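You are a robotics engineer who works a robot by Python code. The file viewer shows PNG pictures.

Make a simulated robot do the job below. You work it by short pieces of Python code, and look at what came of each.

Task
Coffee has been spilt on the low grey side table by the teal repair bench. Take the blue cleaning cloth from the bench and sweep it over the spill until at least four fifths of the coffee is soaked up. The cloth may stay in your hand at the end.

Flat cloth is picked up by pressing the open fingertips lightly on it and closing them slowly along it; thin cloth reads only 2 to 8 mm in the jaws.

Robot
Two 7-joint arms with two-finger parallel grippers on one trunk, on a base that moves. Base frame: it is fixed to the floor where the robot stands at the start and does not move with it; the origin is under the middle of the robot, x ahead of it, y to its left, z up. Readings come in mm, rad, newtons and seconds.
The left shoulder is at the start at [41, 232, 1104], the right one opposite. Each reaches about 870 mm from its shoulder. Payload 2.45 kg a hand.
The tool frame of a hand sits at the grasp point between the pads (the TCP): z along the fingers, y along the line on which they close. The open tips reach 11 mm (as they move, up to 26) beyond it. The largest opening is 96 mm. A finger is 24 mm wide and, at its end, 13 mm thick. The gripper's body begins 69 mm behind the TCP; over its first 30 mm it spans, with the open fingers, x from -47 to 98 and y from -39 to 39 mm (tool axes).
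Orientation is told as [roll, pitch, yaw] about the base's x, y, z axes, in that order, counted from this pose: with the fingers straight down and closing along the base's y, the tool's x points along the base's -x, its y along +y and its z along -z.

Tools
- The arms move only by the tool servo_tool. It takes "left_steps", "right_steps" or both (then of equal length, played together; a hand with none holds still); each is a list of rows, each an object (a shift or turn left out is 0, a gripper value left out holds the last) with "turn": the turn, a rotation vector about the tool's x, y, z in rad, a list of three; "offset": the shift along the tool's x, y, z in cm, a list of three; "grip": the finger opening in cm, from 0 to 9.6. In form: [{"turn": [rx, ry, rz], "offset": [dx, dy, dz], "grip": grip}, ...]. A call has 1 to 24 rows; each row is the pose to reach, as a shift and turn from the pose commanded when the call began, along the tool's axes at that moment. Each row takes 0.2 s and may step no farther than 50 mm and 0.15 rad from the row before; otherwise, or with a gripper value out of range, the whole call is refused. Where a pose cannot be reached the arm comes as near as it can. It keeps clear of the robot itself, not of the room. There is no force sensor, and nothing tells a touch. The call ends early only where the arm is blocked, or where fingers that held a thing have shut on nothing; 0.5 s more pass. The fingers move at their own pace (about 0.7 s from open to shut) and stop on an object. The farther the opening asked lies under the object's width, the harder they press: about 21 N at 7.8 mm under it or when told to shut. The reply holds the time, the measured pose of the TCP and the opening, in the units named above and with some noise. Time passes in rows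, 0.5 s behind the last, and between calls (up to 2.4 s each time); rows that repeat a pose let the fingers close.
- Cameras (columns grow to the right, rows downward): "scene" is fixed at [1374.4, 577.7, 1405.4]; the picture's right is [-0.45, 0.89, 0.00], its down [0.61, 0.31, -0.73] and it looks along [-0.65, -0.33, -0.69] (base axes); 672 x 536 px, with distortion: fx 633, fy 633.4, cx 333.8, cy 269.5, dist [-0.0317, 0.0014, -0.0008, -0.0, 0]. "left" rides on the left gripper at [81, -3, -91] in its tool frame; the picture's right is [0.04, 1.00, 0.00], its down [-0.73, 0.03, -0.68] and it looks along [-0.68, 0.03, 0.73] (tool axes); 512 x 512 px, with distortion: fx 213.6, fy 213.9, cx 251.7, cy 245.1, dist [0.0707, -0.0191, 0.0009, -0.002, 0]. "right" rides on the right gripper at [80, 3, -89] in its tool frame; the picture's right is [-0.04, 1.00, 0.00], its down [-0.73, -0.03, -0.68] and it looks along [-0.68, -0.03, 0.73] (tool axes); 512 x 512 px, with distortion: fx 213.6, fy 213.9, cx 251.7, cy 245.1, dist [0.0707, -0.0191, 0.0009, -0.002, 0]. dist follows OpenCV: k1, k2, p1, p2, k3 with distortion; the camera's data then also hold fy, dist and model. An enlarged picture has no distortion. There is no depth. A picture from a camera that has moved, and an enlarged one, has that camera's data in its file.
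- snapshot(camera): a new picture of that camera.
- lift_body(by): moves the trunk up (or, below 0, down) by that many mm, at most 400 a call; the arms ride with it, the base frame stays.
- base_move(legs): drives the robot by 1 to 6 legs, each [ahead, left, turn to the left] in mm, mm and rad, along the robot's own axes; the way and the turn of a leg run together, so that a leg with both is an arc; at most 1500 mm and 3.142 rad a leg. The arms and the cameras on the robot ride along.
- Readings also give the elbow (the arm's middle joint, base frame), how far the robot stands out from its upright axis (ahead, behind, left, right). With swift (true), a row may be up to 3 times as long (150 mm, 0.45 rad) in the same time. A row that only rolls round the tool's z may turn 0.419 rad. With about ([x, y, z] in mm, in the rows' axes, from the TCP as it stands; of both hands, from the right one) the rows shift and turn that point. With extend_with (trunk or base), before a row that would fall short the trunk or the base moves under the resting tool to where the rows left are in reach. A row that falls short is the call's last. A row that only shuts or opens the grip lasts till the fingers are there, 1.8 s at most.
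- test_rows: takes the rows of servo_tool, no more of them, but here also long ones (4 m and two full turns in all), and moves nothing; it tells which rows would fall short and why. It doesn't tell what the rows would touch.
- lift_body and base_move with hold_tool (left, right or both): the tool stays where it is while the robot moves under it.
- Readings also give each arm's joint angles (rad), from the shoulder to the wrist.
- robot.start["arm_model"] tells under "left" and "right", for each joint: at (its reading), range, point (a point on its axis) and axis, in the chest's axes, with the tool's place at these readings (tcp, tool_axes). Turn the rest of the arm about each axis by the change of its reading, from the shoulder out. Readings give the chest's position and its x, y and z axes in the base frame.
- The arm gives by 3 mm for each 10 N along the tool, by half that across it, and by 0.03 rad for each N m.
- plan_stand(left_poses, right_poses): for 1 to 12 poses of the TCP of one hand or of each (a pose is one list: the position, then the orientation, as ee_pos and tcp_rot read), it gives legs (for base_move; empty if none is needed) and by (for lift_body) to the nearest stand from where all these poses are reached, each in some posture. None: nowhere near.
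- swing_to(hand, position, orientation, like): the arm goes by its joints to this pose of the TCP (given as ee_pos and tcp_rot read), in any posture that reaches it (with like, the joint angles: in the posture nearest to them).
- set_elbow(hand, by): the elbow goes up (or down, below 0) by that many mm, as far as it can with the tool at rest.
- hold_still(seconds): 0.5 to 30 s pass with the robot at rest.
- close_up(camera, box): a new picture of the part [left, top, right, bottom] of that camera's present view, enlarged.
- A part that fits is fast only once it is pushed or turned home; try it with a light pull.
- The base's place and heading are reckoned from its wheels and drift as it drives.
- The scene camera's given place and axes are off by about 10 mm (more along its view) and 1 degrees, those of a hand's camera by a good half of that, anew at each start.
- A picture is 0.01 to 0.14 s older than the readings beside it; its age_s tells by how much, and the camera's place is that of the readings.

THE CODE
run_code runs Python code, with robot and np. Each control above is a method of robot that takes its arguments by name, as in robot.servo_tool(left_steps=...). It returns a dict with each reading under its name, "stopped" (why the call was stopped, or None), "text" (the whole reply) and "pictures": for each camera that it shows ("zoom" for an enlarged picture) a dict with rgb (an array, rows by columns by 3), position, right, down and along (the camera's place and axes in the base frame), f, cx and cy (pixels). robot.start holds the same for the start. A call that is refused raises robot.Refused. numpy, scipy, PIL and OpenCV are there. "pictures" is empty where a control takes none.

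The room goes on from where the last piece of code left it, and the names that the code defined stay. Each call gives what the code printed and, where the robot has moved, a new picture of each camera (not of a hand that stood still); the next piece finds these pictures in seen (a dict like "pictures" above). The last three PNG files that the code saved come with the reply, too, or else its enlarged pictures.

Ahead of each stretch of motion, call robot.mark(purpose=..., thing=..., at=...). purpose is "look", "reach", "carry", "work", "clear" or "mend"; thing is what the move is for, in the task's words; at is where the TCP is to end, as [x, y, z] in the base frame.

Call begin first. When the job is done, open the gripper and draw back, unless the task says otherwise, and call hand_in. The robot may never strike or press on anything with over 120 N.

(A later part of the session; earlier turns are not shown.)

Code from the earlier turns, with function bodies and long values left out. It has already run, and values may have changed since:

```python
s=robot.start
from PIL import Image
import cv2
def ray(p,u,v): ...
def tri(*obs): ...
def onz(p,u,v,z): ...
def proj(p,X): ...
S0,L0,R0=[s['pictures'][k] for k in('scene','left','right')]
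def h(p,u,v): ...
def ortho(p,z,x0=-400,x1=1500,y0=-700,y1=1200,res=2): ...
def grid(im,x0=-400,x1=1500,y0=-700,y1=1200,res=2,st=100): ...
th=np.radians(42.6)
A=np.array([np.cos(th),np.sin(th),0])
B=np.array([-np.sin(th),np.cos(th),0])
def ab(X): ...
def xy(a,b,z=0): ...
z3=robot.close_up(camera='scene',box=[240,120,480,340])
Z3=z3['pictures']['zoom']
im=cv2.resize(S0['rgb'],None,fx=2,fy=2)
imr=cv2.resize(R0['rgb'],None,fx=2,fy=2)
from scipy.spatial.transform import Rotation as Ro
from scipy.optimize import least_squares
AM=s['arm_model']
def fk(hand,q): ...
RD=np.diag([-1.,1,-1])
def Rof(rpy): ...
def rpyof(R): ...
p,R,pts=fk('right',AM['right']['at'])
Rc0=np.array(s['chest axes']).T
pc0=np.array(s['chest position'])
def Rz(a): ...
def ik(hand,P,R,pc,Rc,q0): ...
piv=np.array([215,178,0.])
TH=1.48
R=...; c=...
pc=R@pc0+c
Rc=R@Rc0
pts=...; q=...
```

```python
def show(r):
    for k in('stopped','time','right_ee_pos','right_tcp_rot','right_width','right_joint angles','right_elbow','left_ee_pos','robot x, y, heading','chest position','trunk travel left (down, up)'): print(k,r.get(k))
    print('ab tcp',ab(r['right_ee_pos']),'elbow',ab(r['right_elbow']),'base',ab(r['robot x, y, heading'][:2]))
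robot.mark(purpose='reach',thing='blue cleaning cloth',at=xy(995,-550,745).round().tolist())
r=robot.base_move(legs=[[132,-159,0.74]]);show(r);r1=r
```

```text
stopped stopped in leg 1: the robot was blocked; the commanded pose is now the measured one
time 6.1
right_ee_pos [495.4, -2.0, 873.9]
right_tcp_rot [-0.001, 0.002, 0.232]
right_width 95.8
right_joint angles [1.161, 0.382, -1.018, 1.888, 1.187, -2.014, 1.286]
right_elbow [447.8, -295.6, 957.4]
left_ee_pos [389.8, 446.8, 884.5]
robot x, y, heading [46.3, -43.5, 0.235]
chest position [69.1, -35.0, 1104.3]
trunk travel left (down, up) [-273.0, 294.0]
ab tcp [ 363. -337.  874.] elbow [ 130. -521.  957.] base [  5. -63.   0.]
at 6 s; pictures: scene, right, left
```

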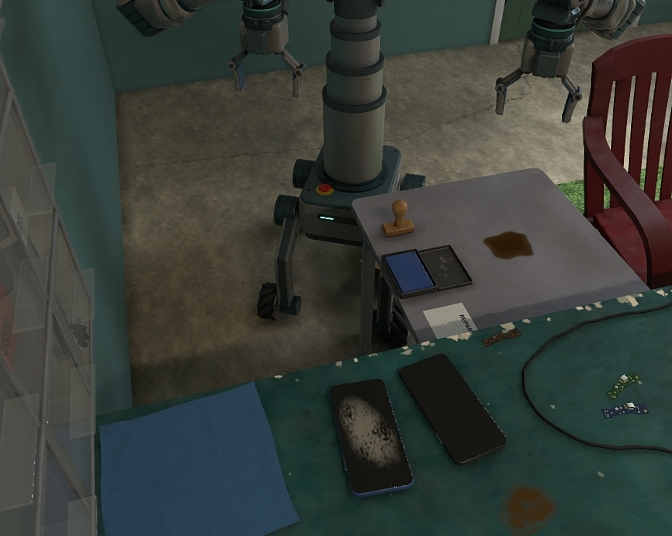

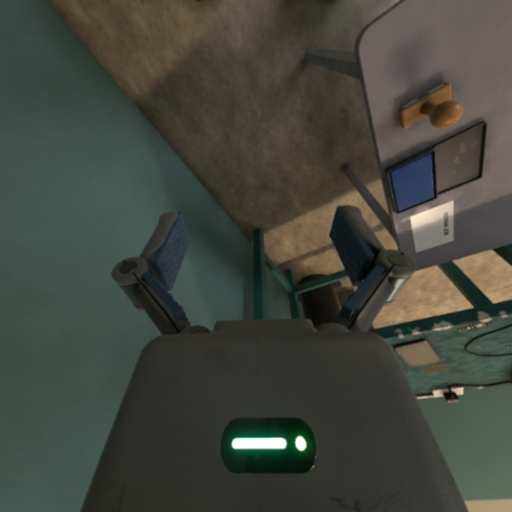

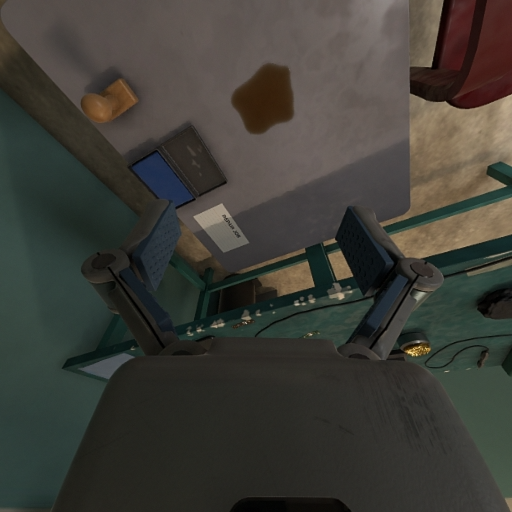

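```python
print(r1['text'])
P1=dict(seen)
def bright(im,g=0.6): return (255*(im/255.)**g).astype('u1')
def zoom(cam,box,name,g=0.6,sc=1.5):
    z=robot.close_up(camera=cam,box=box)['pictures']['zoom']
    Image.fromarray(cv2.resize(bright(z['rgb'],g),None,fx=sc,fy=sc,interpolation=cv2.INTER_CUBIC)).save(name);return z
za=zoom('scene',[220,120,500,360],'a.png')
zb_=zoom('scene',[440,0,672,220],'b.png')
zc=zoom('right',[160,0,420,200],'c.png')
```

```text
time: 6.1
left_ee_pos: [389.8, 446.8, 884.5]
left_tcp_rot: [0.0, 0.002, 0.23]
left_width: 96.0
left_joint angles: [0.74, 1.016, -0.372, 1.901, 1.23, -2.011, 0.529]
left_elbow: [98.7, 501.2, 966.8]
right_ee_pos: [495.4, -2.0, 873.9]
right_tcp_rot: [-0.001, 0.002, 0.232]
right_width: 95.8
right_joint angles: [1.161, 0.382, -1.018, 1.888, 1.187, -2.014, 1.286]
right_elbow: [447.8, -295.6, 957.4]
trunk travel left (down, up): [-273.0, 294.0]
robot x, y, heading: [46.3, -43.5, 0.235]
stands out: [500.0, 295.0, 600.0, 408.0]
chest position: [69.1, -35.0, 1104.3]
chest axes: [[0.9681, 0.2274, -0.1053], [-0.2287, 0.9735, -0.0005], [0.1023, 0.0246, 0.9944]]
stopped in leg 1: the robot was blocked; the commanded pose is now the measured one
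at 6 s; pictures: a.png, b.png, c.png
```

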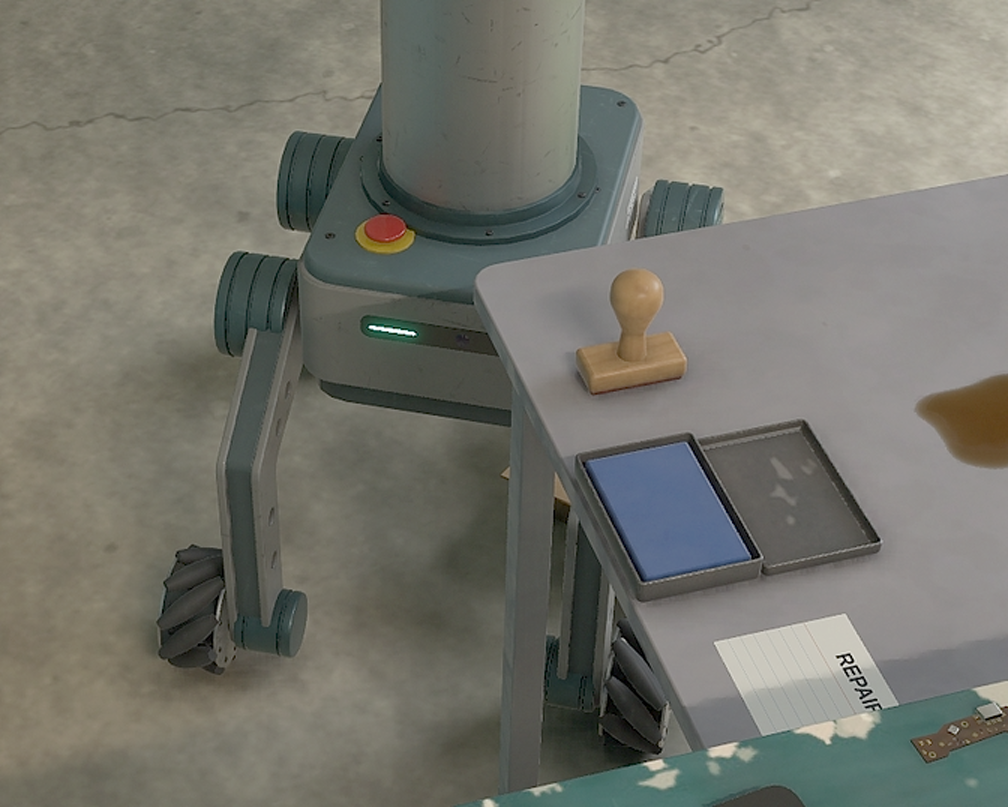

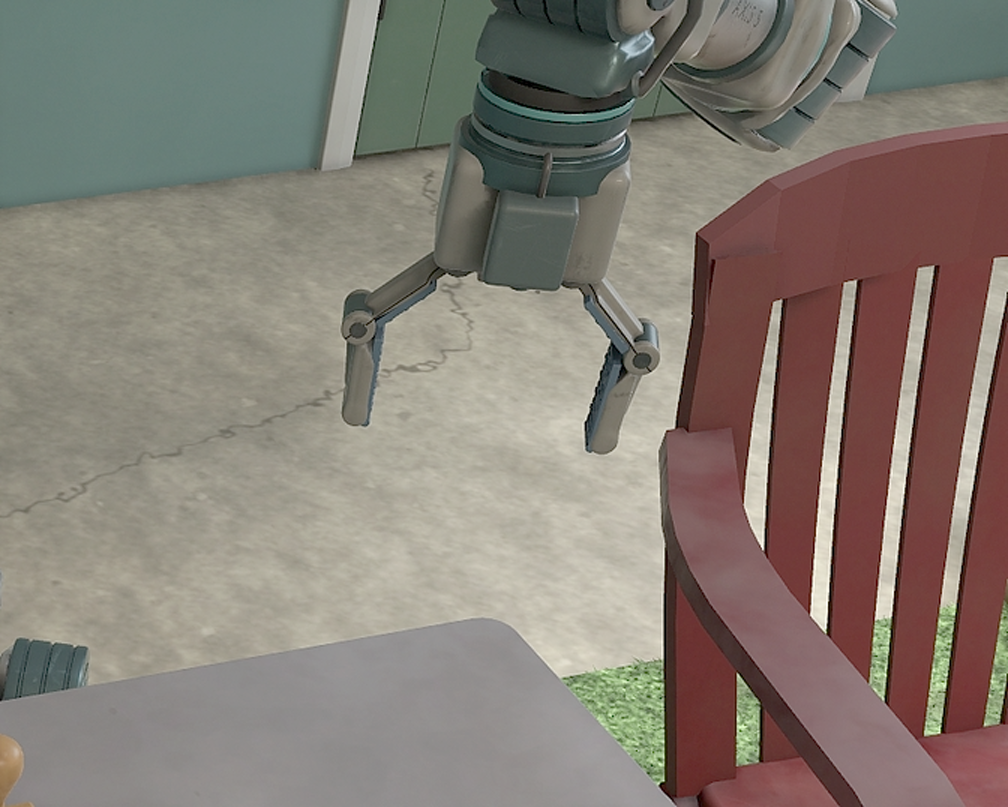

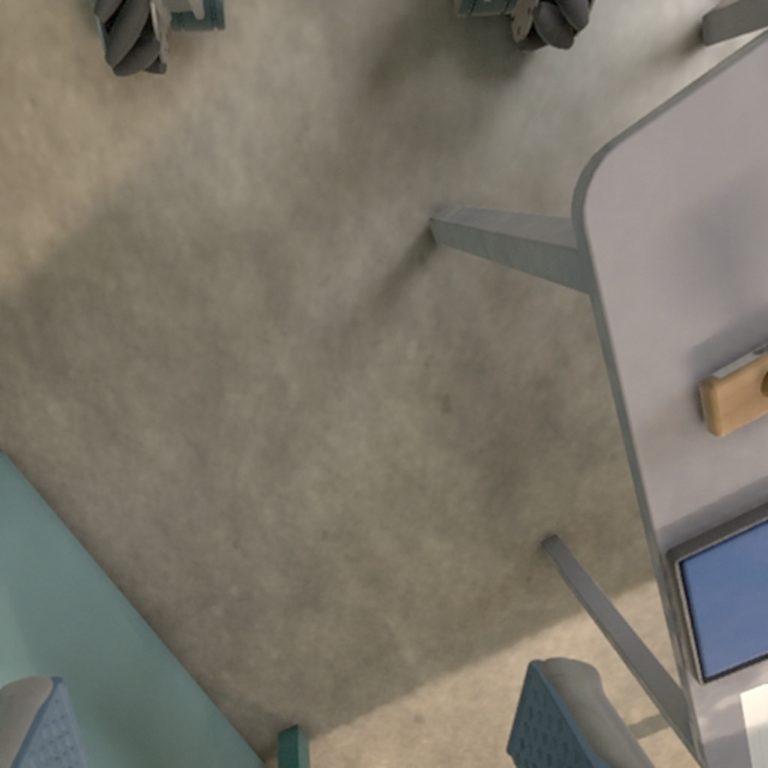

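```python
for z in (0,50,100,200): print(z,onz(za,503/1.5,475/1.5,z),onz(za,568/1.5,515/1.5,z),onz(Z3,335,343,z))
print('wheels',onz(za,190/1.5,612/1.5,50),onz(za,635/1.5,690/1.5,50),'R:',onz(zc,130/1.5,20/1.5,50),onz(zc,555/1.5,0,50),'legs',onz(zc,438/1.5,225/1.5,0),onz(zc,707/1.5,30/1.5,0))
zd=zoom('scene',[330,210,440,298],'a.png',g=.45)
ze=zoom('left',[0,300,212,512],'b.png')
zf=zoom('left',[340,0,512,172],'c.png')
d=np.abs(P1['scene']['rgb'].astype(int)-S0['rgb']).max(2)
Image.fromarray(np.clip(d*5,0,255).astype('u1')).resize((1344,1072)).save('c.png')
```

```text
0 [-20.2 -31.    0. ] [ 2.8 48.4  0. ] [-24.5 -33.5   0. ]
50 [29.4 -9.3 50. ] [51.6 67.3 50. ] [ 25.3 -11.8  50. ]
100 [ 79.   12.3 100. ] [100.4  86.1 100. ] [ 75.  10. 100.]
200 [178.2  55.7 200. ] [198.  123.7 200. ] [174.6  53.5 200. ]
wheels [ 314.5 -179.9   50. ] [222.5 204.7  50. ] R: [ 337.4 -170.3   50. ] [252.2 209.4  50. ] legs [420.6 170.5   0. ] [232.6 377.2   0. ]
at 6 s; pictures: a.png, b.png, c.png
```

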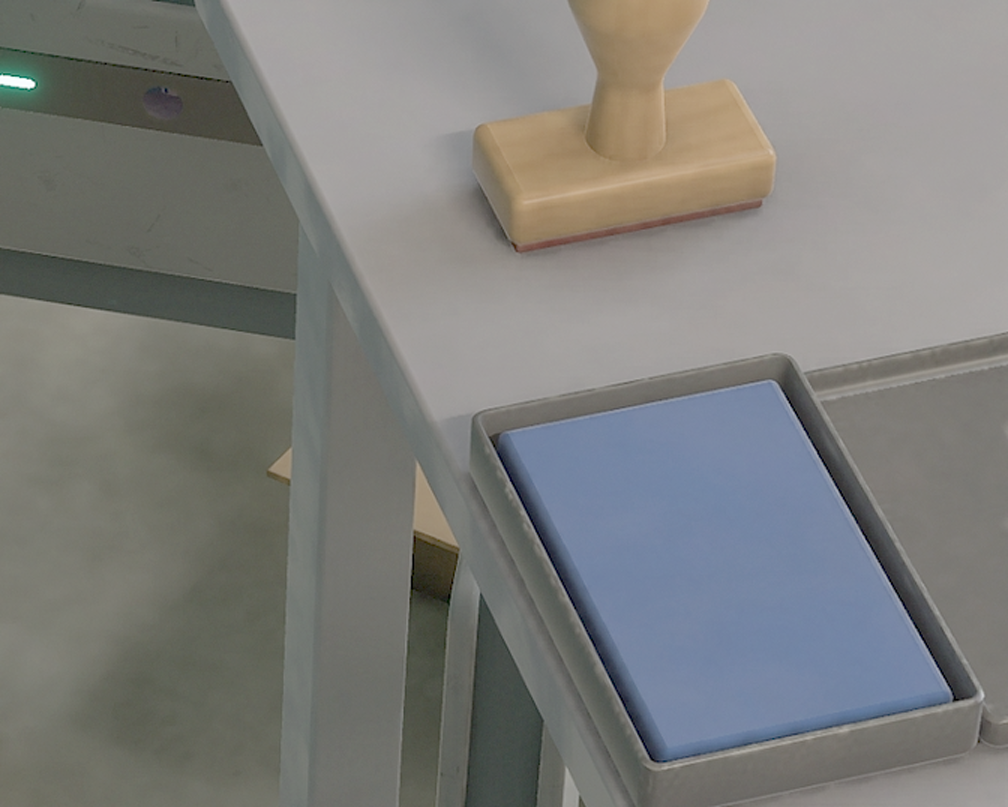

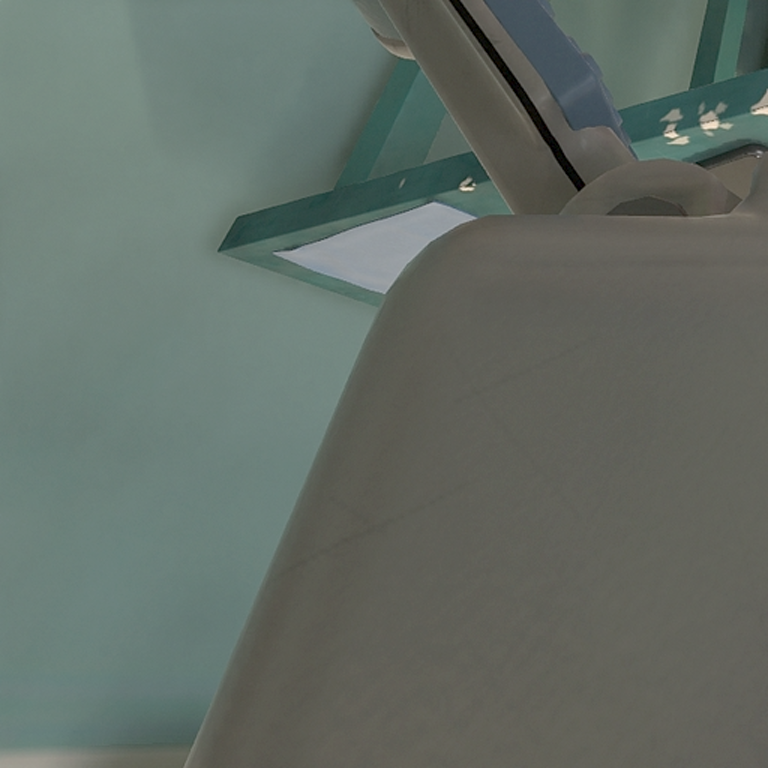

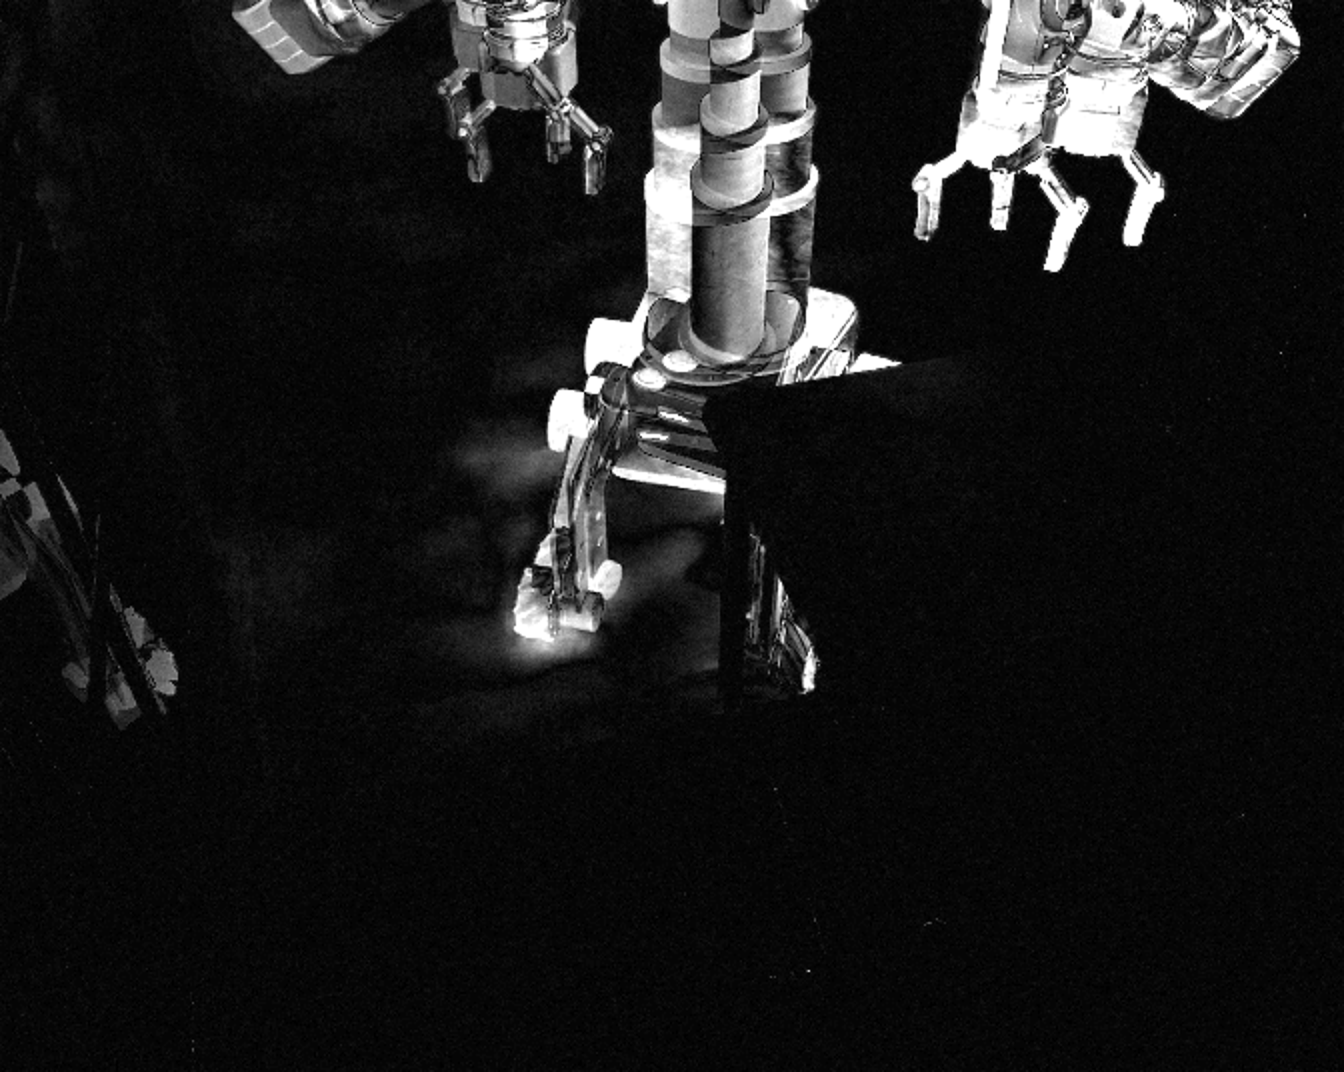

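```python
for z in (0,25,60,100,150):
    print(z,'flap',onz(zd,268/1.5,472/1.5,z),onz(zd,458/1.5,548/1.5,z),onz(zd,291/1.5,448/1.5,z))
print('bottom',onz(zd,412/1.5,586/1.5,0),onz(zd,450/1.5,600/1.5,0))
def avg(cam,box,n=6):
    zs=[robot.close_up(camera=cam,box=box)['pictures']['zoom'] for _ in range(n)]
    return zs[0],np.mean([z['rgb'] for z in zs],0)
def stretch(m,lo=1,hi=99):
    a,b=np.percentile(m,[lo,hi]);return np.clip((m-a)/(b-a)*255,0,255).astype('u1')
z,m=avg('scene',[0,220,180,380])
Image.fromarray(cv2.resize(stretch(m),None,fx=1.5,fy=1.5)).save('a.png')
zt2,m=avg('scene',[345,215,457,305])
Image.fromarray(cv2.resize(np.clip(m*4,0,255).astype('u1')[100:500,0:400],None,fx=2.4,fy=2.4,interpolation=cv2.INTER_CUBIC)).save('b.png')
zc2=zoom('right',[250,0,512,60],'c.png')
```

```text
0 flap [-18.8 -32.5   0. ] [-13.2  43.9   0. ] [-34.  -30.6   0. ]
25 flap [  6.  -21.7  25. ] [11.4 53.4 25. ] [ -8.9 -19.7  25. ]
60 flap [40.7 -6.5 60. ] [46.  66.7 60. ] [26.2 -4.6 60. ]
100 flap [ 80.4  10.9 100. ] [ 85.5  81.9 100. ] [ 66.2  12.7 100. ]
150 flap [129.9  32.6 150. ] [134.9 100.9 150. ] [116.3  34.4 150. ]
bottom [11.7 37.3  0. ] [12.2 52.1  0. ]
at 6 s; pictures: a.png, b.png, c.png
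```

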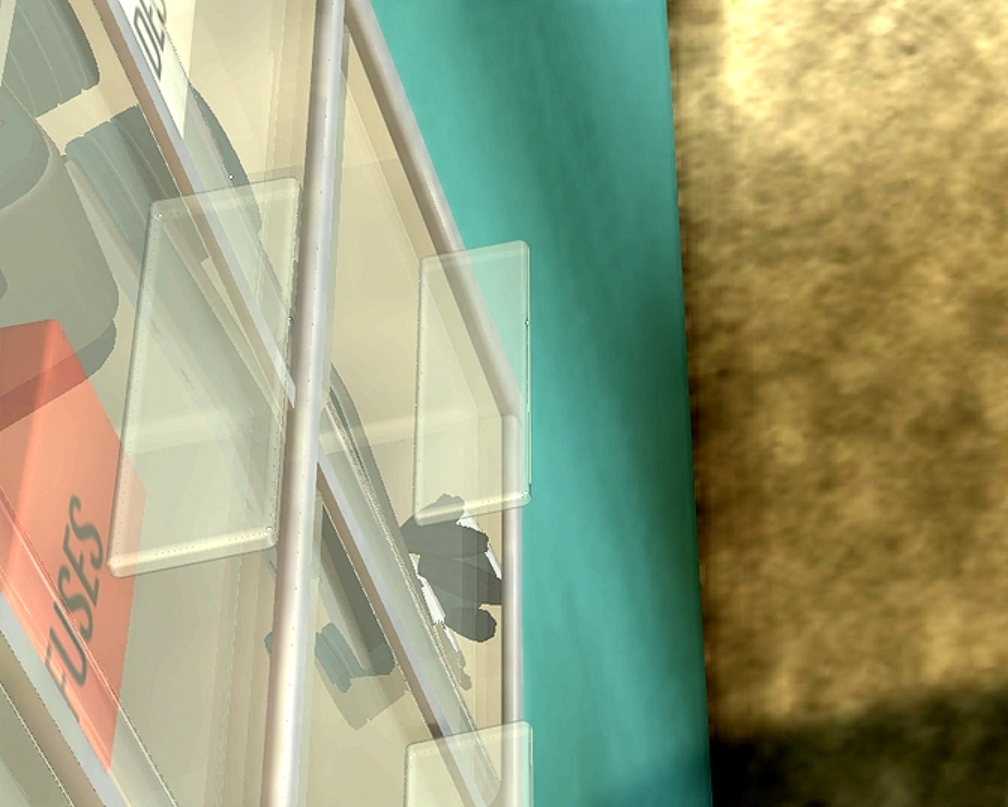

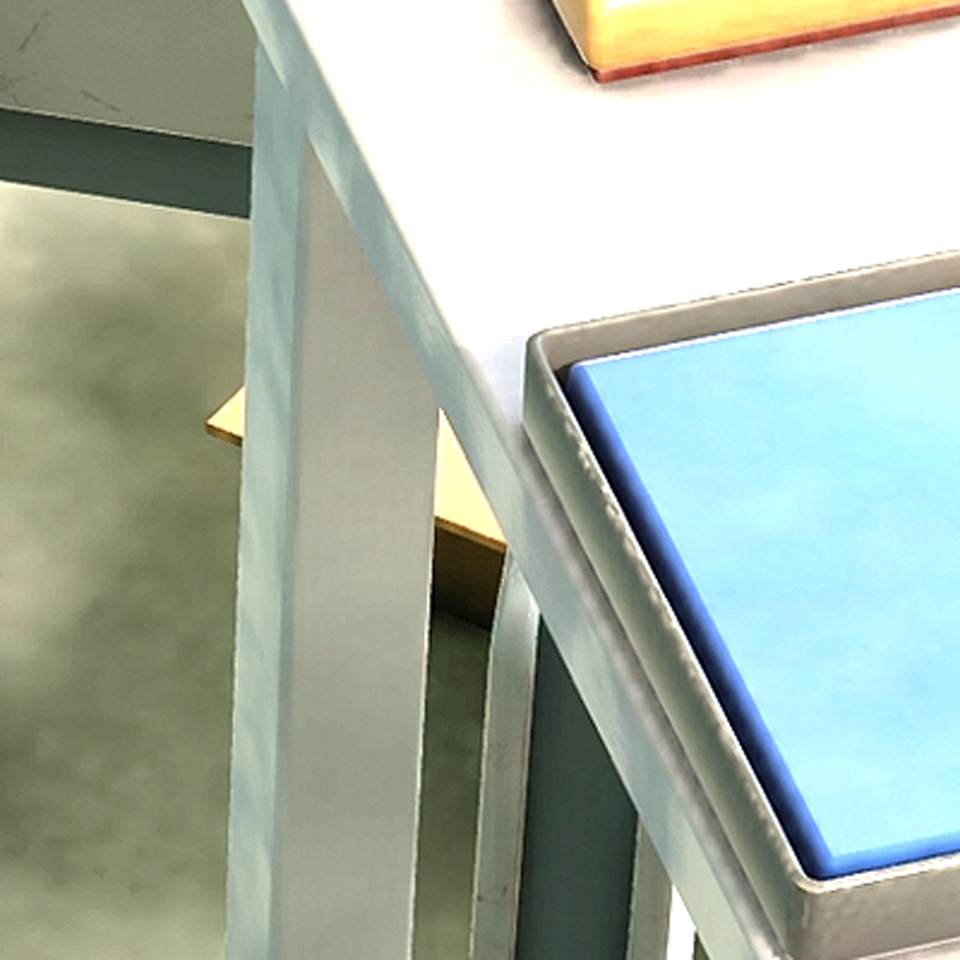

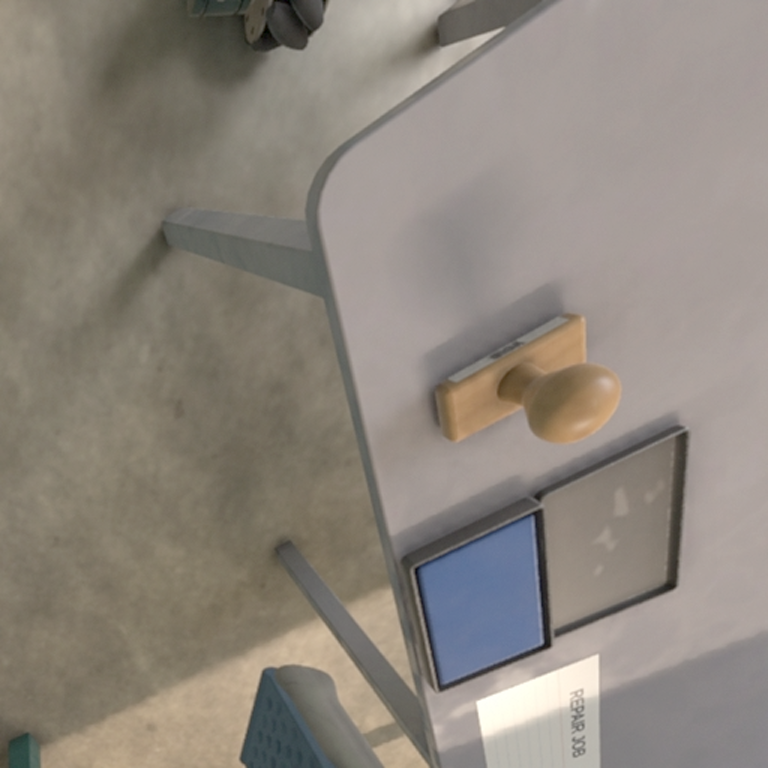

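```python
from scipy.spatial.transform import Slerp
from scipy.interpolate import CubicSpline, PchipInterpolator
def rows_for(P0,R0_,poses):
    out=[]
    for ps in poses:
        P,R=ps[0],ps[1]
        d={'offset':(R0_.T@(np.array(P)-P0)/10).tolist(),'turn':Ro.from_matrix(R0_.T@R).as_rotvec().tolist()}
        if len(ps)>2 and ps[2] is not None: d['grip']=float(ps[2])
        out.append(d)
    return out
def ease(n):
    t=np.arange(1,n+1)/n;return .35*t+.65*(3*t*t-2*t**3)
def line(P0,R0_,P1,R1,n):
    sl=Slerp([0,1],Ro.from_matrix([R0_,R1]))
    return [(P0+(np.array(P1)-P0)*u,sl(min(u,1)).as_matrix()) for u in ease(n)]
def cur(r,hand): return np.array(r[hand+'_ee_pos']),Rof(r[hand+'_tcp_rot'])
def camat(hand,P,R):
    p0=s['pictures'][hand];P_,R_=cur(s,hand);M=R@R_.T
    c=dict(p0);c['position']=P+M@(p0['position']-P_)
    for k in('right','down','along'):c[k]=M@p0[k]
    return c
roi=np.array([[130,30,150],[130,250,150],[12,300,0],[-300,330,0],[-300,30,0],[-100,150,50]],float)
PL,RL=cur(r1,'left')
for P,yaw in [([200,370,850],.23),([200,370,850],-.4),([200,370,850],-.8),([200,350,850],-1.1),([170,370,850],-.8)]:
    P=np.array(P,float);R=Rof([0,0,yaw]);c=camat('left',P,R)
    print(P,yaw,'cam',ab(c['position']),proj(c,roi).round().tolist())
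    q,e,pts=ik('left',P,R,np.array(r1['chest position']),np.array(r1['chest axes']).T,np.array(r1['left_joint angles']));print(q.round(2),round(e,1),'elbow',ab(pts[3]))
    print(robot.test_rows(left_steps=rows_for(PL,RL,line(PL,RL,P,R,13)))['text'])
print('chair',[ab(onz(P1['left'],412,82,z)) for z in(0,100,200)], ab(onz(P1['left'],450,100,430)),ab(onz(P1['left'],480,20,650)))
```

```text
[200. 370. 850.] 0.23 cam [325. 175. 940.] [[118.0, -10.0], [213.0, 29.0], [245.0, -23.0], [291.0, -164.0], [211.0, 54.0], [188.0, -130.0]]
[-0.25  1.03  0.42  2.49  1.31 -1.99  0.67] 13.9 elbow [274. 398. 940.]
left hand would fall short: row 12, 13 (row 12: joint 4 at its end (1 is at the shoulder); short by 11.0 mm and 0.0 rad; the last pose is in reach with the trunk moved by 50.0 mm; with extend_with the robot looks for a place from which the rows are in reach)
[200. 370. 850.] -0.4 cam [361. 210. 940.] [[138.0, 101.0], [202.0, 69.0], [205.0, 4.0], [154.0, -165.0], [41.0, -106.0], [127.0, -31.0]]
[ 0.31  1.88 -0.58  2.49  1.53 -1.12  0.17] 13.9 elbow [ 322.  407. 1196.]
left hand would fall short: row 12, 13 (row 12: joint 4 at its end (1 is at the shoulder); short by 11.0 mm and 0.035 rad; the last pose is in reach with the trunk moved by 50.0 mm; with extend_with the robot looks for a place from which the rows are in reach)
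[200. 370. 850.] -0.8 cam [393. 218. 940.] [[167.0, 147.0], [206.0, 94.0], [192.0, 35.0], [91.0, -107.0], [46.0, 13.0], [127.0, 44.0]]
[-0.25  1.03  0.42  2.49  1.31 -1.99 -0.36] 13.9 elbow [274. 398. 940.]
left hand would fall short: row 12, 13 (row 12: joint 4 at its end (1 is at the shoulder); short by 11.0 mm and 0.052 rad; the last pose is in reach with the trunk moved by 50.0 mm; with extend_with the robot looks for a place from which the rows are in reach)
[200. 350. 850.] -1.1 cam [403. 202. 940.] [[193.0, 165.0], [215.0, 102.0], [192.0, 53.0], [79.0, -41.0], [77.0, 83.0], [141.0, 85.0]]
[-0.67  1.41  0.62  2.49  1.46 -1.59 -0.51] 23.5 elbow [ 313.  423. 1059.]
left hand would fall short: row 11, 12, 13 (row 11: joint 4 at its end (1 is at the shoulder); short by 13.0 mm and 0.07 rad; the last pose is in reach with the trunk moved by 100.0 mm; with extend_with the robot looks for a place from which the rows are in reach)
[170. 370. 850.] -0.8 cam [371. 239. 940.] [[174.0, 154.0], [214.0, 103.0], [200.0, 46.0], [102.0, -95.0], [58.0, 23.0], [137.0, 55.0]]
[-0.57  1.11  0.66  2.49  1.4  -1.84 -0.41] 27.3 elbow [251. 428. 983.]
left hand would fall short: row 10, 11, 12, 13 (row 10: joint 4 at its end (1 is at the shoulder); short by 5.0 mm and 0.017 rad; the last pose is in reach with the trunk moved by 100.0 mm; with extend_with the robot looks for a place from which the rows are in reach)
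chair [array([877., 555.,   0.]), array([840., 509., 100.]), array([803., 462., 200.])] [788. 423. 430.] [612. 314. 650.]
at 6 s; pictures: scene
```

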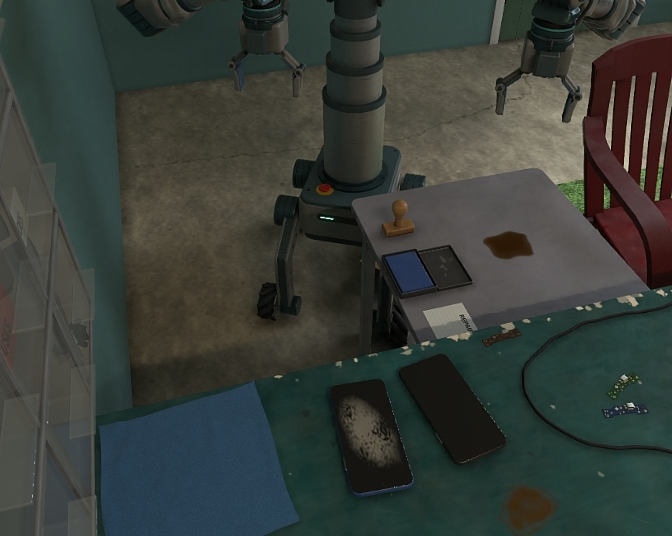

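```python
for P,yaw,t in [([170,380,830],-.8,.35),([170,380,830],-.5,.4),([160,390,840],-.8,.3),([180,380,830],-.2,.45)]:
    P=np.array(P,float);R=Ro.from_euler('y',t).as_matrix()@Rof([0,0,yaw]);c=camat('left',P,R)
    print(P,yaw,t,'cam',ab(c['position']),proj(c,roi).round().tolist())
    q=np.array(r1['left_joint angles'])
    for Pi,Ri in line(PL,RL,P,R,12):
        q,e,pts=ik('left',Pi,Ri,np.array(r1['chest position']),np.array(r1['chest axes']).T,q)
    print(q.round(2),round(e,1),'elbow',ab(pts[3]))
    print(robot.test_rows(left_steps=rows_for(PL,RL,line(PL,RL,P,R,12)))['text'])
```

```text
[170. 380. 830.] -0.8 0.35 cam [403. 223. 935.] [[222.0, 205.0], [263.0, 167.0], [261.0, 127.0], [209.0, 40.0], [162.0, 111.0], [211.0, 132.0]]
[ 0.17  1.65 -0.41  2.42  1.56 -1.57 -0.2 ] 0.0 elbow [ 345.  406. 1121.]
every row is in reach
[170. 380. 830.] -0.5 0.4 cam [383. 213. 941.] [[197.0, 201.0], [247.0, 177.0], [253.0, 140.0], [224.0, 41.0], [157.0, 89.0], [204.0, 127.0]]
[ 0.18  1.56 -0.39  2.39  1.56 -1.69  0.1 ] 0.0 elbow [ 347.  405. 1093.]
every row is in reach
[160. 390. 840.] -0.8 0.3 cam [398. 241. 943.] [[217.0, 201.0], [257.0, 163.0], [254.0, 122.0], [198.0, 32.0], [153.0, 106.0], [203.0, 127.0]]
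[ 0.24  1.83 -0.55  2.45  1.6  -1.37 -0.26] 0.0 elbow [ 332.  406. 1180.]
every row is in reach
[180. 380. 830.] -0.2 0.45 cam [374. 190. 946.] [[168.0, 188.0], [227.0, 180.0], [240.0, 147.0], [234.0, 47.0], [153.0, 64.0], [194.0, 118.0]]
[ 0.29  1.43 -0.44  2.34  1.56 -1.86  0.42] 0.0 elbow [ 353.  396. 1050.]
every row is in reach
at 6 s; pictures: scene
```

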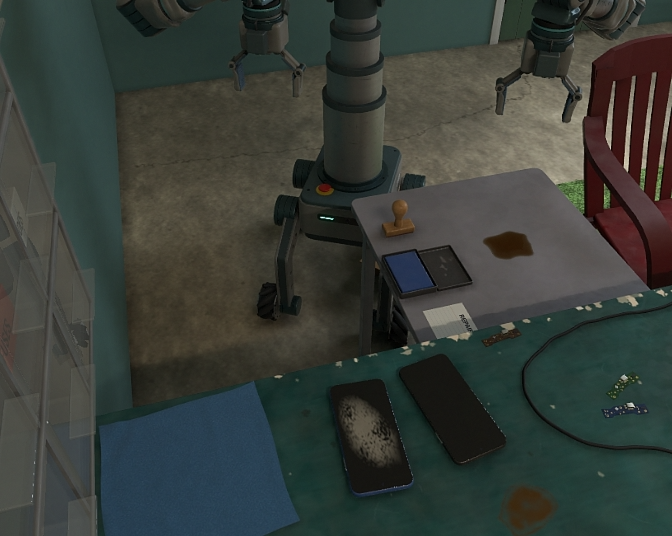

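```python
P=np.array([170,380,835.]);R=Ro.from_euler('y',.42).as_matrix()@Rof([0,0,-.4])
robot.mark(purpose='look',thing='floor beside the side table, where the base was blocked',at=P.tolist())
r=robot.servo_tool(left_steps=rows_for(PL,RL,line(PL,RL,P,R,9)));r2=r;print(r['text'])
L2=r['pictures']['left']
zl=zoom('left',[80,0,360,280],'a.png',sc=2)
```

```text
time: 9.0
left_ee_pos: [168.8, 378.8, 837.3]
left_tcp_rot: [-0.17, 0.384, -0.435]
left_width: 96.0
left_joint angles: [0.532, 1.569, -0.719, 2.412, 1.592, -1.721, 0.227]
left_elbow: [-17.6, 533.8, 1095.7]
right_ee_pos: [495.4, -1.3, 874.0]
right_tcp_rot: [-0.001, 0.002, 0.232]
right_width: 95.8
right_joint angles: [1.162, 0.382, -1.018, 1.887, 1.187, -2.014, 1.283]
right_elbow: [449.2, -292.1, 955.4]
left joints allow a turn about the tool's z of: [3.142, -2.793]
trunk travel left (down, up): [-273.0, 294.0]
robot x, y, heading: [46.1, -43.4, 0.235]
stands out: [495.0, 296.0, 647.0, 407.0]
chest position: [68.7, -35.5, 1103.8]
chest axes: [[0.9684, 0.2266, -0.1046], [-0.228, 0.9737, -0.002], [0.1014, 0.0258, 0.9945]]
Traceback (most recent call last):
  File "code13", line 5, in <module>
    L2=r['pictures']['left']
       ~~~~~~~~~~~~~^^^^^^^^
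KeyError: 'left'
at 9 s; pictures: scene, left
```

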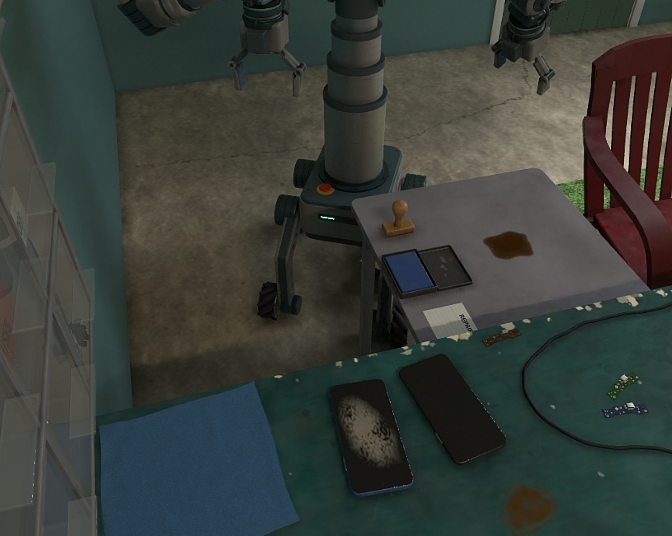

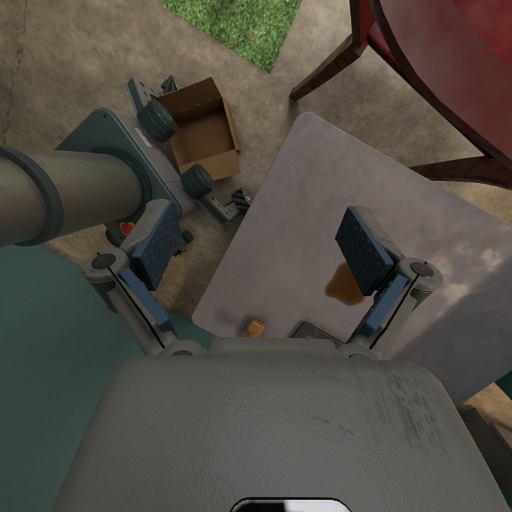

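```python
L2=seen['left']
zl=zoom('left',[105,60,275,230],'a.png',sc=2.2)
kw=dict(x0=-450,x1=450,y0=-250,y1=650,res=1)
Image.fromarray(grid(bright(ortho(zl,0,**kw)),**kw)).save('b.png')
Image.fromarray(grid(bright(ortho(zl,150,**kw)),**kw)).save('c.png')
```

```text
at 9 s; pictures: a.png, b.png, c.png
```

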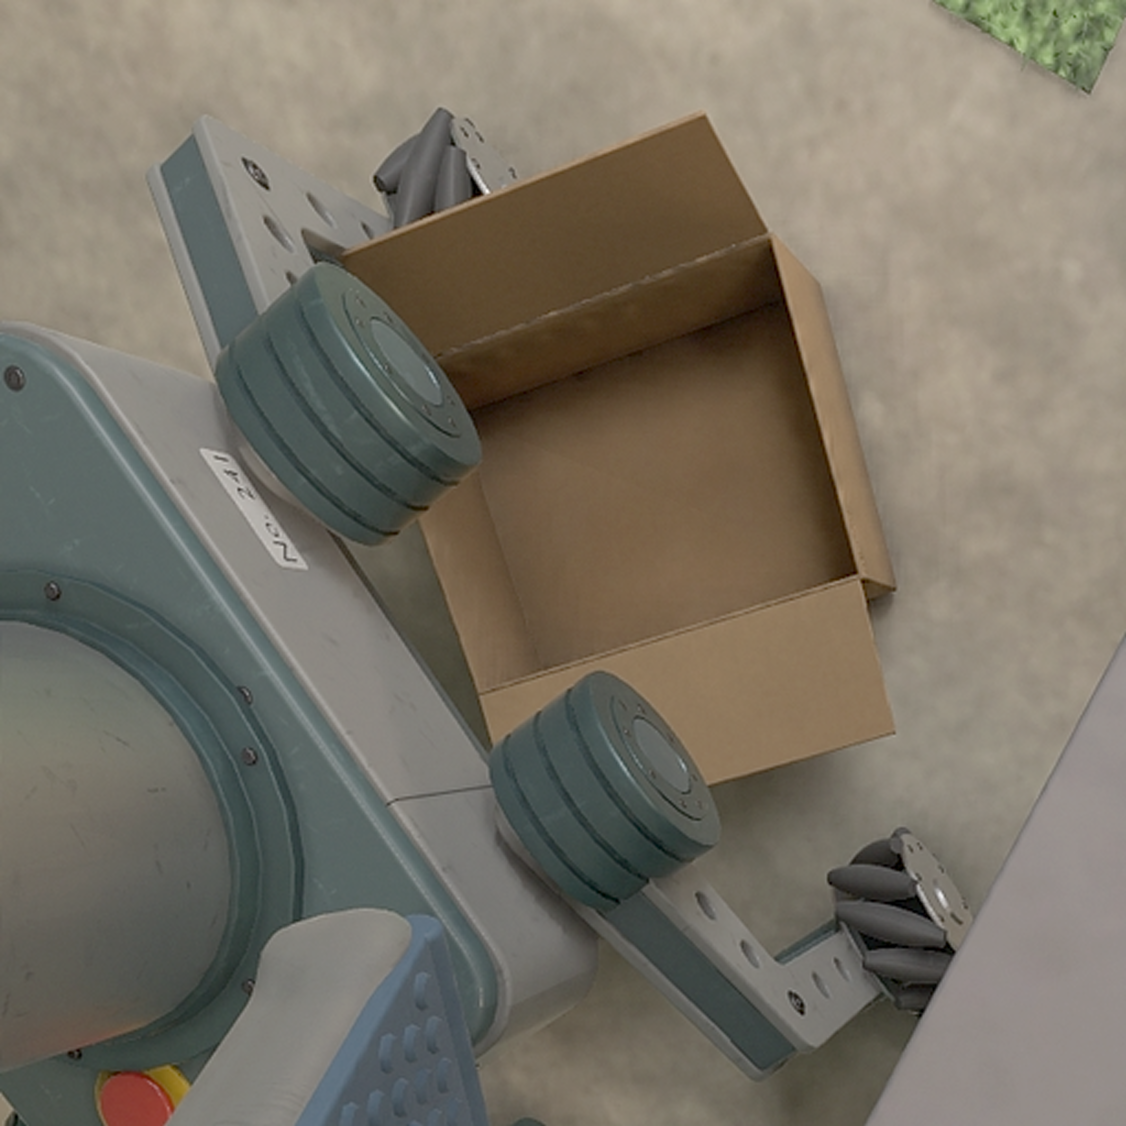

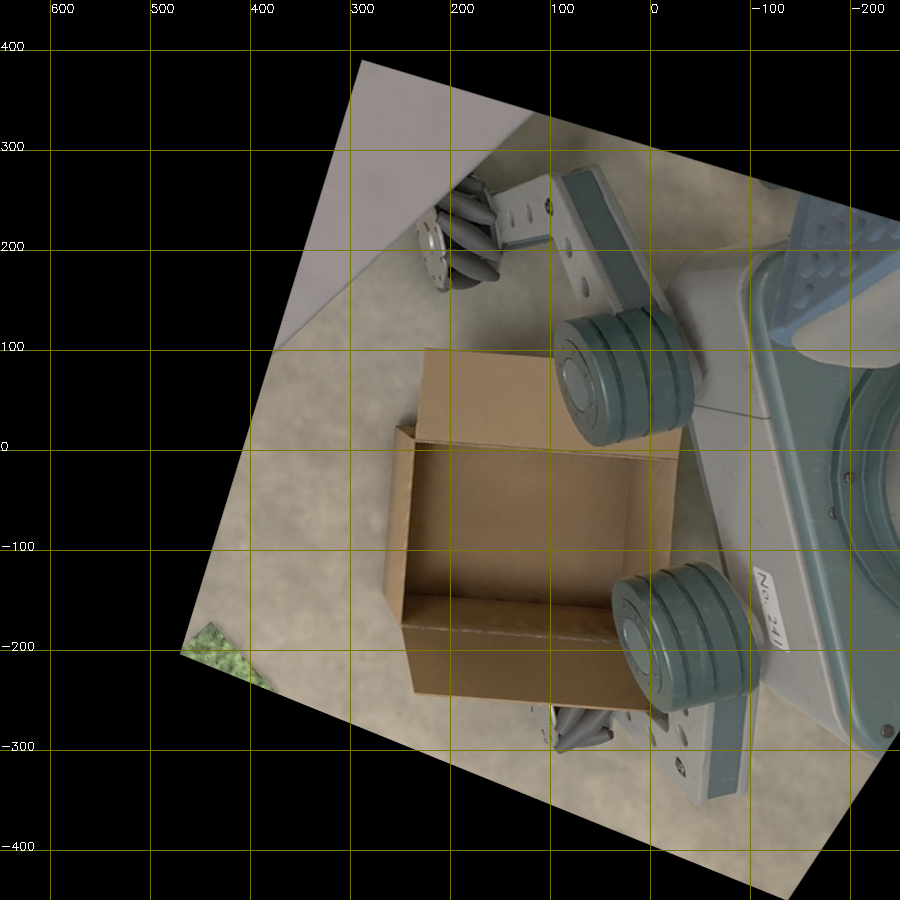

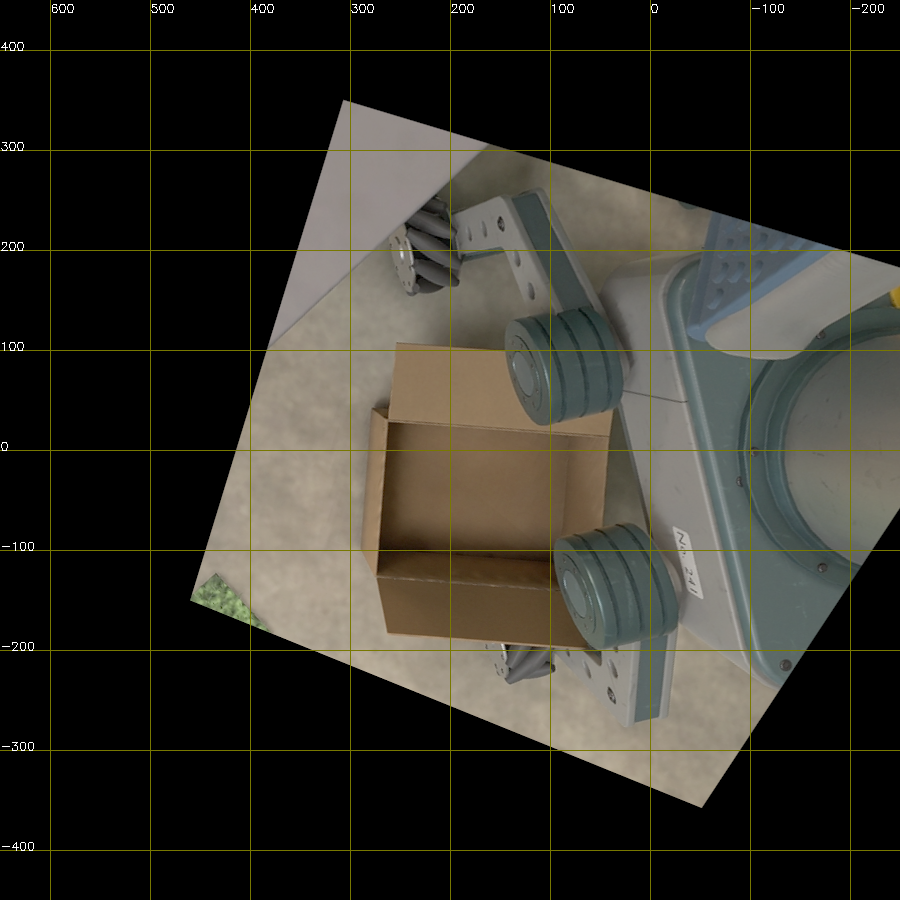

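```python
def twist(p0,p1):
    t=p1[2]-p0[2];d=(Rz(-p0[2])@np.r_[np.array(p1[:2])-p0[:2],0])[:2]
    if abs(t)<1e-6: return [*d,0.]
    V=np.array([[np.sin(t),np.cos(t)-1],[1-np.cos(t),np.sin(t)]])/t
    return [*np.linalg.solve(V,d),t]
p0=np.array(r2['robot x, y, heading']);p1=np.array([19,-172,.235]);p2=np.array([366,-66,1.44])
legs=[[float(round(v,3)) for v in l] for l in (twist(p0,p1),twist(p1,p2))];print(legs)
robot.mark(purpose='reach',thing='blue cleaning cloth',at=xy(995,-550,745).round().tolist())
r=robot.base_move(legs=legs);r3=r;show(r)
```

```text
[[-56.299, -118.755, 0.0], [330.655, -198.666, 1.205]]
stopped None
time 13.5
right_ee_pos [472.0, 378.1, 874.9]
right_tcp_rot [-0.005, 0.002, 1.47]
right_width 95.8
right_joint angles [1.162, 0.38, -1.019, 1.887, 1.187, -2.016, 1.285]
right_elbow [731.5, 237.3, 957.2]
left_ee_pos [5.5, 192.5, 835.9]
robot x, y, heading [362.5, -62.8, 1.472]
chest position [364.4, -34.8, 1104.0]
trunk travel left (down, up) [-272.0, 294.0]
ab tcp [603. -41. 875.] elbow [ 699. -320.  957.] base [ 224. -292.    0.]
at 13 s; pictures: scene, right, left
```

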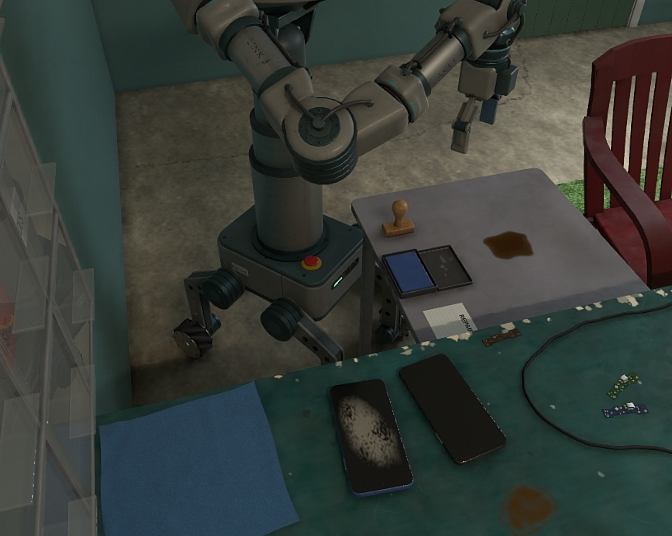

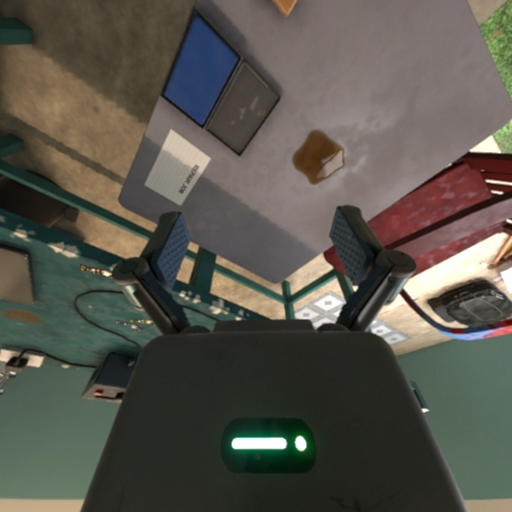

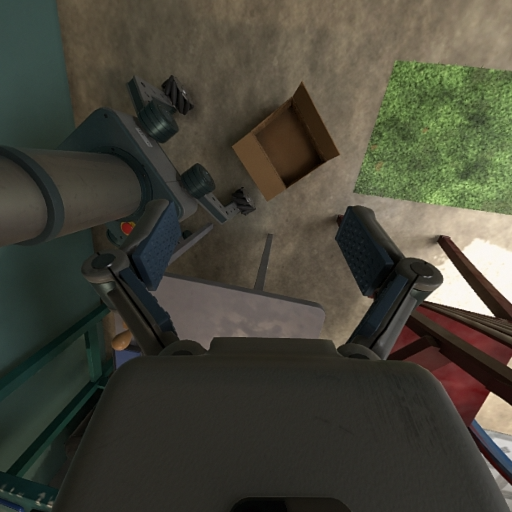

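```python
P3=dict(seen);R3=P3['right'];R1=P1['right'];L1=P1['left']
print('box corners now',onz(P3['left'],233,146,130),onz(P3['left'],270,200,130))
print('cab',proj(L1,[xy(885,-630,900),xy(885,-750,900),xy(989,-605,1000),xy(989,-750,1000),xy(1040,-750,1050)]).round())
def crop(p,box,sc=4,g=.7):
    im=Image.fromarray(bright(p['rgb'],g)).crop(box);return im.resize((im.width*sc,im.height*sc),Image.BICUBIC)
crop(R3,(110,0,370,260)).save('a.png');crop(R1,(340,70,512,380)).save('b.png')
def path(keys,n,e=None):
    # keys: list of (P,rpy); smooth spline through them
    Ps=np.array([k[0] for k in keys],float);Es=np.array([k[1] for k in keys],float)
    d=np.r_[0,np.cumsum(np.linalg.norm(np.diff(Ps,axis=0),axis=1))];d/=d[-1]
    cp=CubicSpline(d,Ps,bc_type='natural');ce=PchipInterpolator(d,Es)
    return [(cp(u),Rof(ce(u))) for u in (ease(n) if e is None else e)]
def check(r,poses):
    q=np.array(r['right_joint angles'])
    for ps in poses:
        q,e,pts=ik('right',ps[0],ps[1],np.array(r['chest position']),np.array(r['chest axes']).T,q)
        print(ab(ps[0]),q.round(2),round(e,1),'elb',ab(pts[3]),'wr',ab(pts[5]),round(np.linalg.norm(pts[5]-pts[1])))
PR,RR=cur(r3,'right')
poses=path([(PR,r3['right_tcp_rot']),(xy(860,-255,865),[0,0,th+.35]),(xy(990,-505,820),[0,0,th])],17)
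check(r3,poses)
print(robot.test_rows(right_steps=rows_for(PR,RR,poses))['text'])
```

```text
box corners now [ 76.5   6.8 130. ] [ 82.4 235.3 130. ]
cab [[ 31. 443.]
 [  1. 446.]
 [ 56. 511.]
 [ 17. 508.]
 [ 26. 539.]]
[618. -51. 875.] [ 1.18  0.43 -1.03  1.88  1.21 -1.99  1.27] 0.0 elb [ 709. -331.  965.] wr [ 617.  -50. 1082.] 439
[638. -65. 875.] [ 1.17  0.48 -1.01  1.89  1.22 -1.98  1.25] 0.0 elb [ 716. -350.  966.] wr [ 638.  -64. 1082.] 437
[664. -83. 875.] [ 1.16  0.55 -0.99  1.89  1.23 -1.97  1.22] 0.0 elb [ 723. -374.  969.] wr [ 664.  -82. 1082.] 436
[ 694. -104.  875.] [ 1.15  0.63 -0.96  1.88  1.24 -1.95  1.18] 0.0 elb [ 729. -400.  973.] wr [ 694. -103. 1082.] 438
[ 727. -128.  875.] [ 1.14  0.72 -0.92  1.87  1.25 -1.93  1.12] 0.0 elb [ 733. -429.  979.] wr [ 727. -128. 1081.] 442
[ 761. -156.  874.] [ 1.12  0.8  -0.89  1.84  1.26 -1.91  1.07] 0.0 elb [ 735. -458.  985.] wr [ 761. -155. 1080.] 450
[ 796. -186.  872.] [ 1.1   0.88 -0.87  1.79  1.27 -1.87  1.  ] 0.0 elb [ 735. -486.  993.] wr [ 796. -186. 1079.] 460
[ 829. -219.  869.] [ 1.08  0.96 -0.84  1.74  1.28 -1.84  0.94] 0.0 elb [ 732. -513. 1001.] wr [ 829. -219. 1076.] 472
[ 860. -255.  865.] [ 1.05  1.04 -0.82  1.69  1.29 -1.8   0.88] 0.0 elb [ 728. -537. 1008.] wr [ 860. -255. 1072.] 485
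[ 887. -293.  860.] [ 1.02  1.11 -0.8   1.63  1.31 -1.75  0.82] 0.0 elb [ 722. -560. 1016.] wr [ 887. -293. 1066.] 498
[ 910. -331.  853.] [ 0.99  1.18 -0.79  1.57  1.32 -1.71  0.76] 0.0 elb [ 715. -580. 1024.] wr [ 910. -331. 1060.] 511
[ 930. -370.  846.] [ 0.96  1.23 -0.78  1.5   1.34 -1.66  0.71] 0.0 elb [ 709. -597. 1032.] wr [ 930. -370. 1053.] 525
[ 948. -406.  840.] [ 0.93  1.28 -0.77  1.42  1.36 -1.62  0.65] 0.0 elb [ 703. -609. 1038.] wr [ 948. -406. 1046.] 540
[ 962. -439.  833.] [ 0.91  1.31 -0.77  1.35  1.38 -1.58  0.6 ] 0.0 elb [ 699. -618. 1042.] wr [ 962. -439. 1040.] 554
[ 974. -467.  828.] [ 0.89  1.32 -0.77  1.27  1.39 -1.55  0.55] 0.0 elb [ 697. -622. 1045.] wr [ 974. -467. 1034.] 567
[ 984. -489.  823.] [ 0.88  1.33 -0.77  1.2   1.4  -1.54  0.51] 0.0 elb [ 696. -624. 1046.] wr [ 984. -489. 1030.] 579
[ 990. -505.  820.] [ 0.88  1.33 -0.77  1.15  1.4  -1.53  0.48] 0.0 elb [ 696. -624. 1046.] wr [ 990. -505. 1027.] 587
every row is in reach
at 13 s; pictures: scene, a.png, b.png
```

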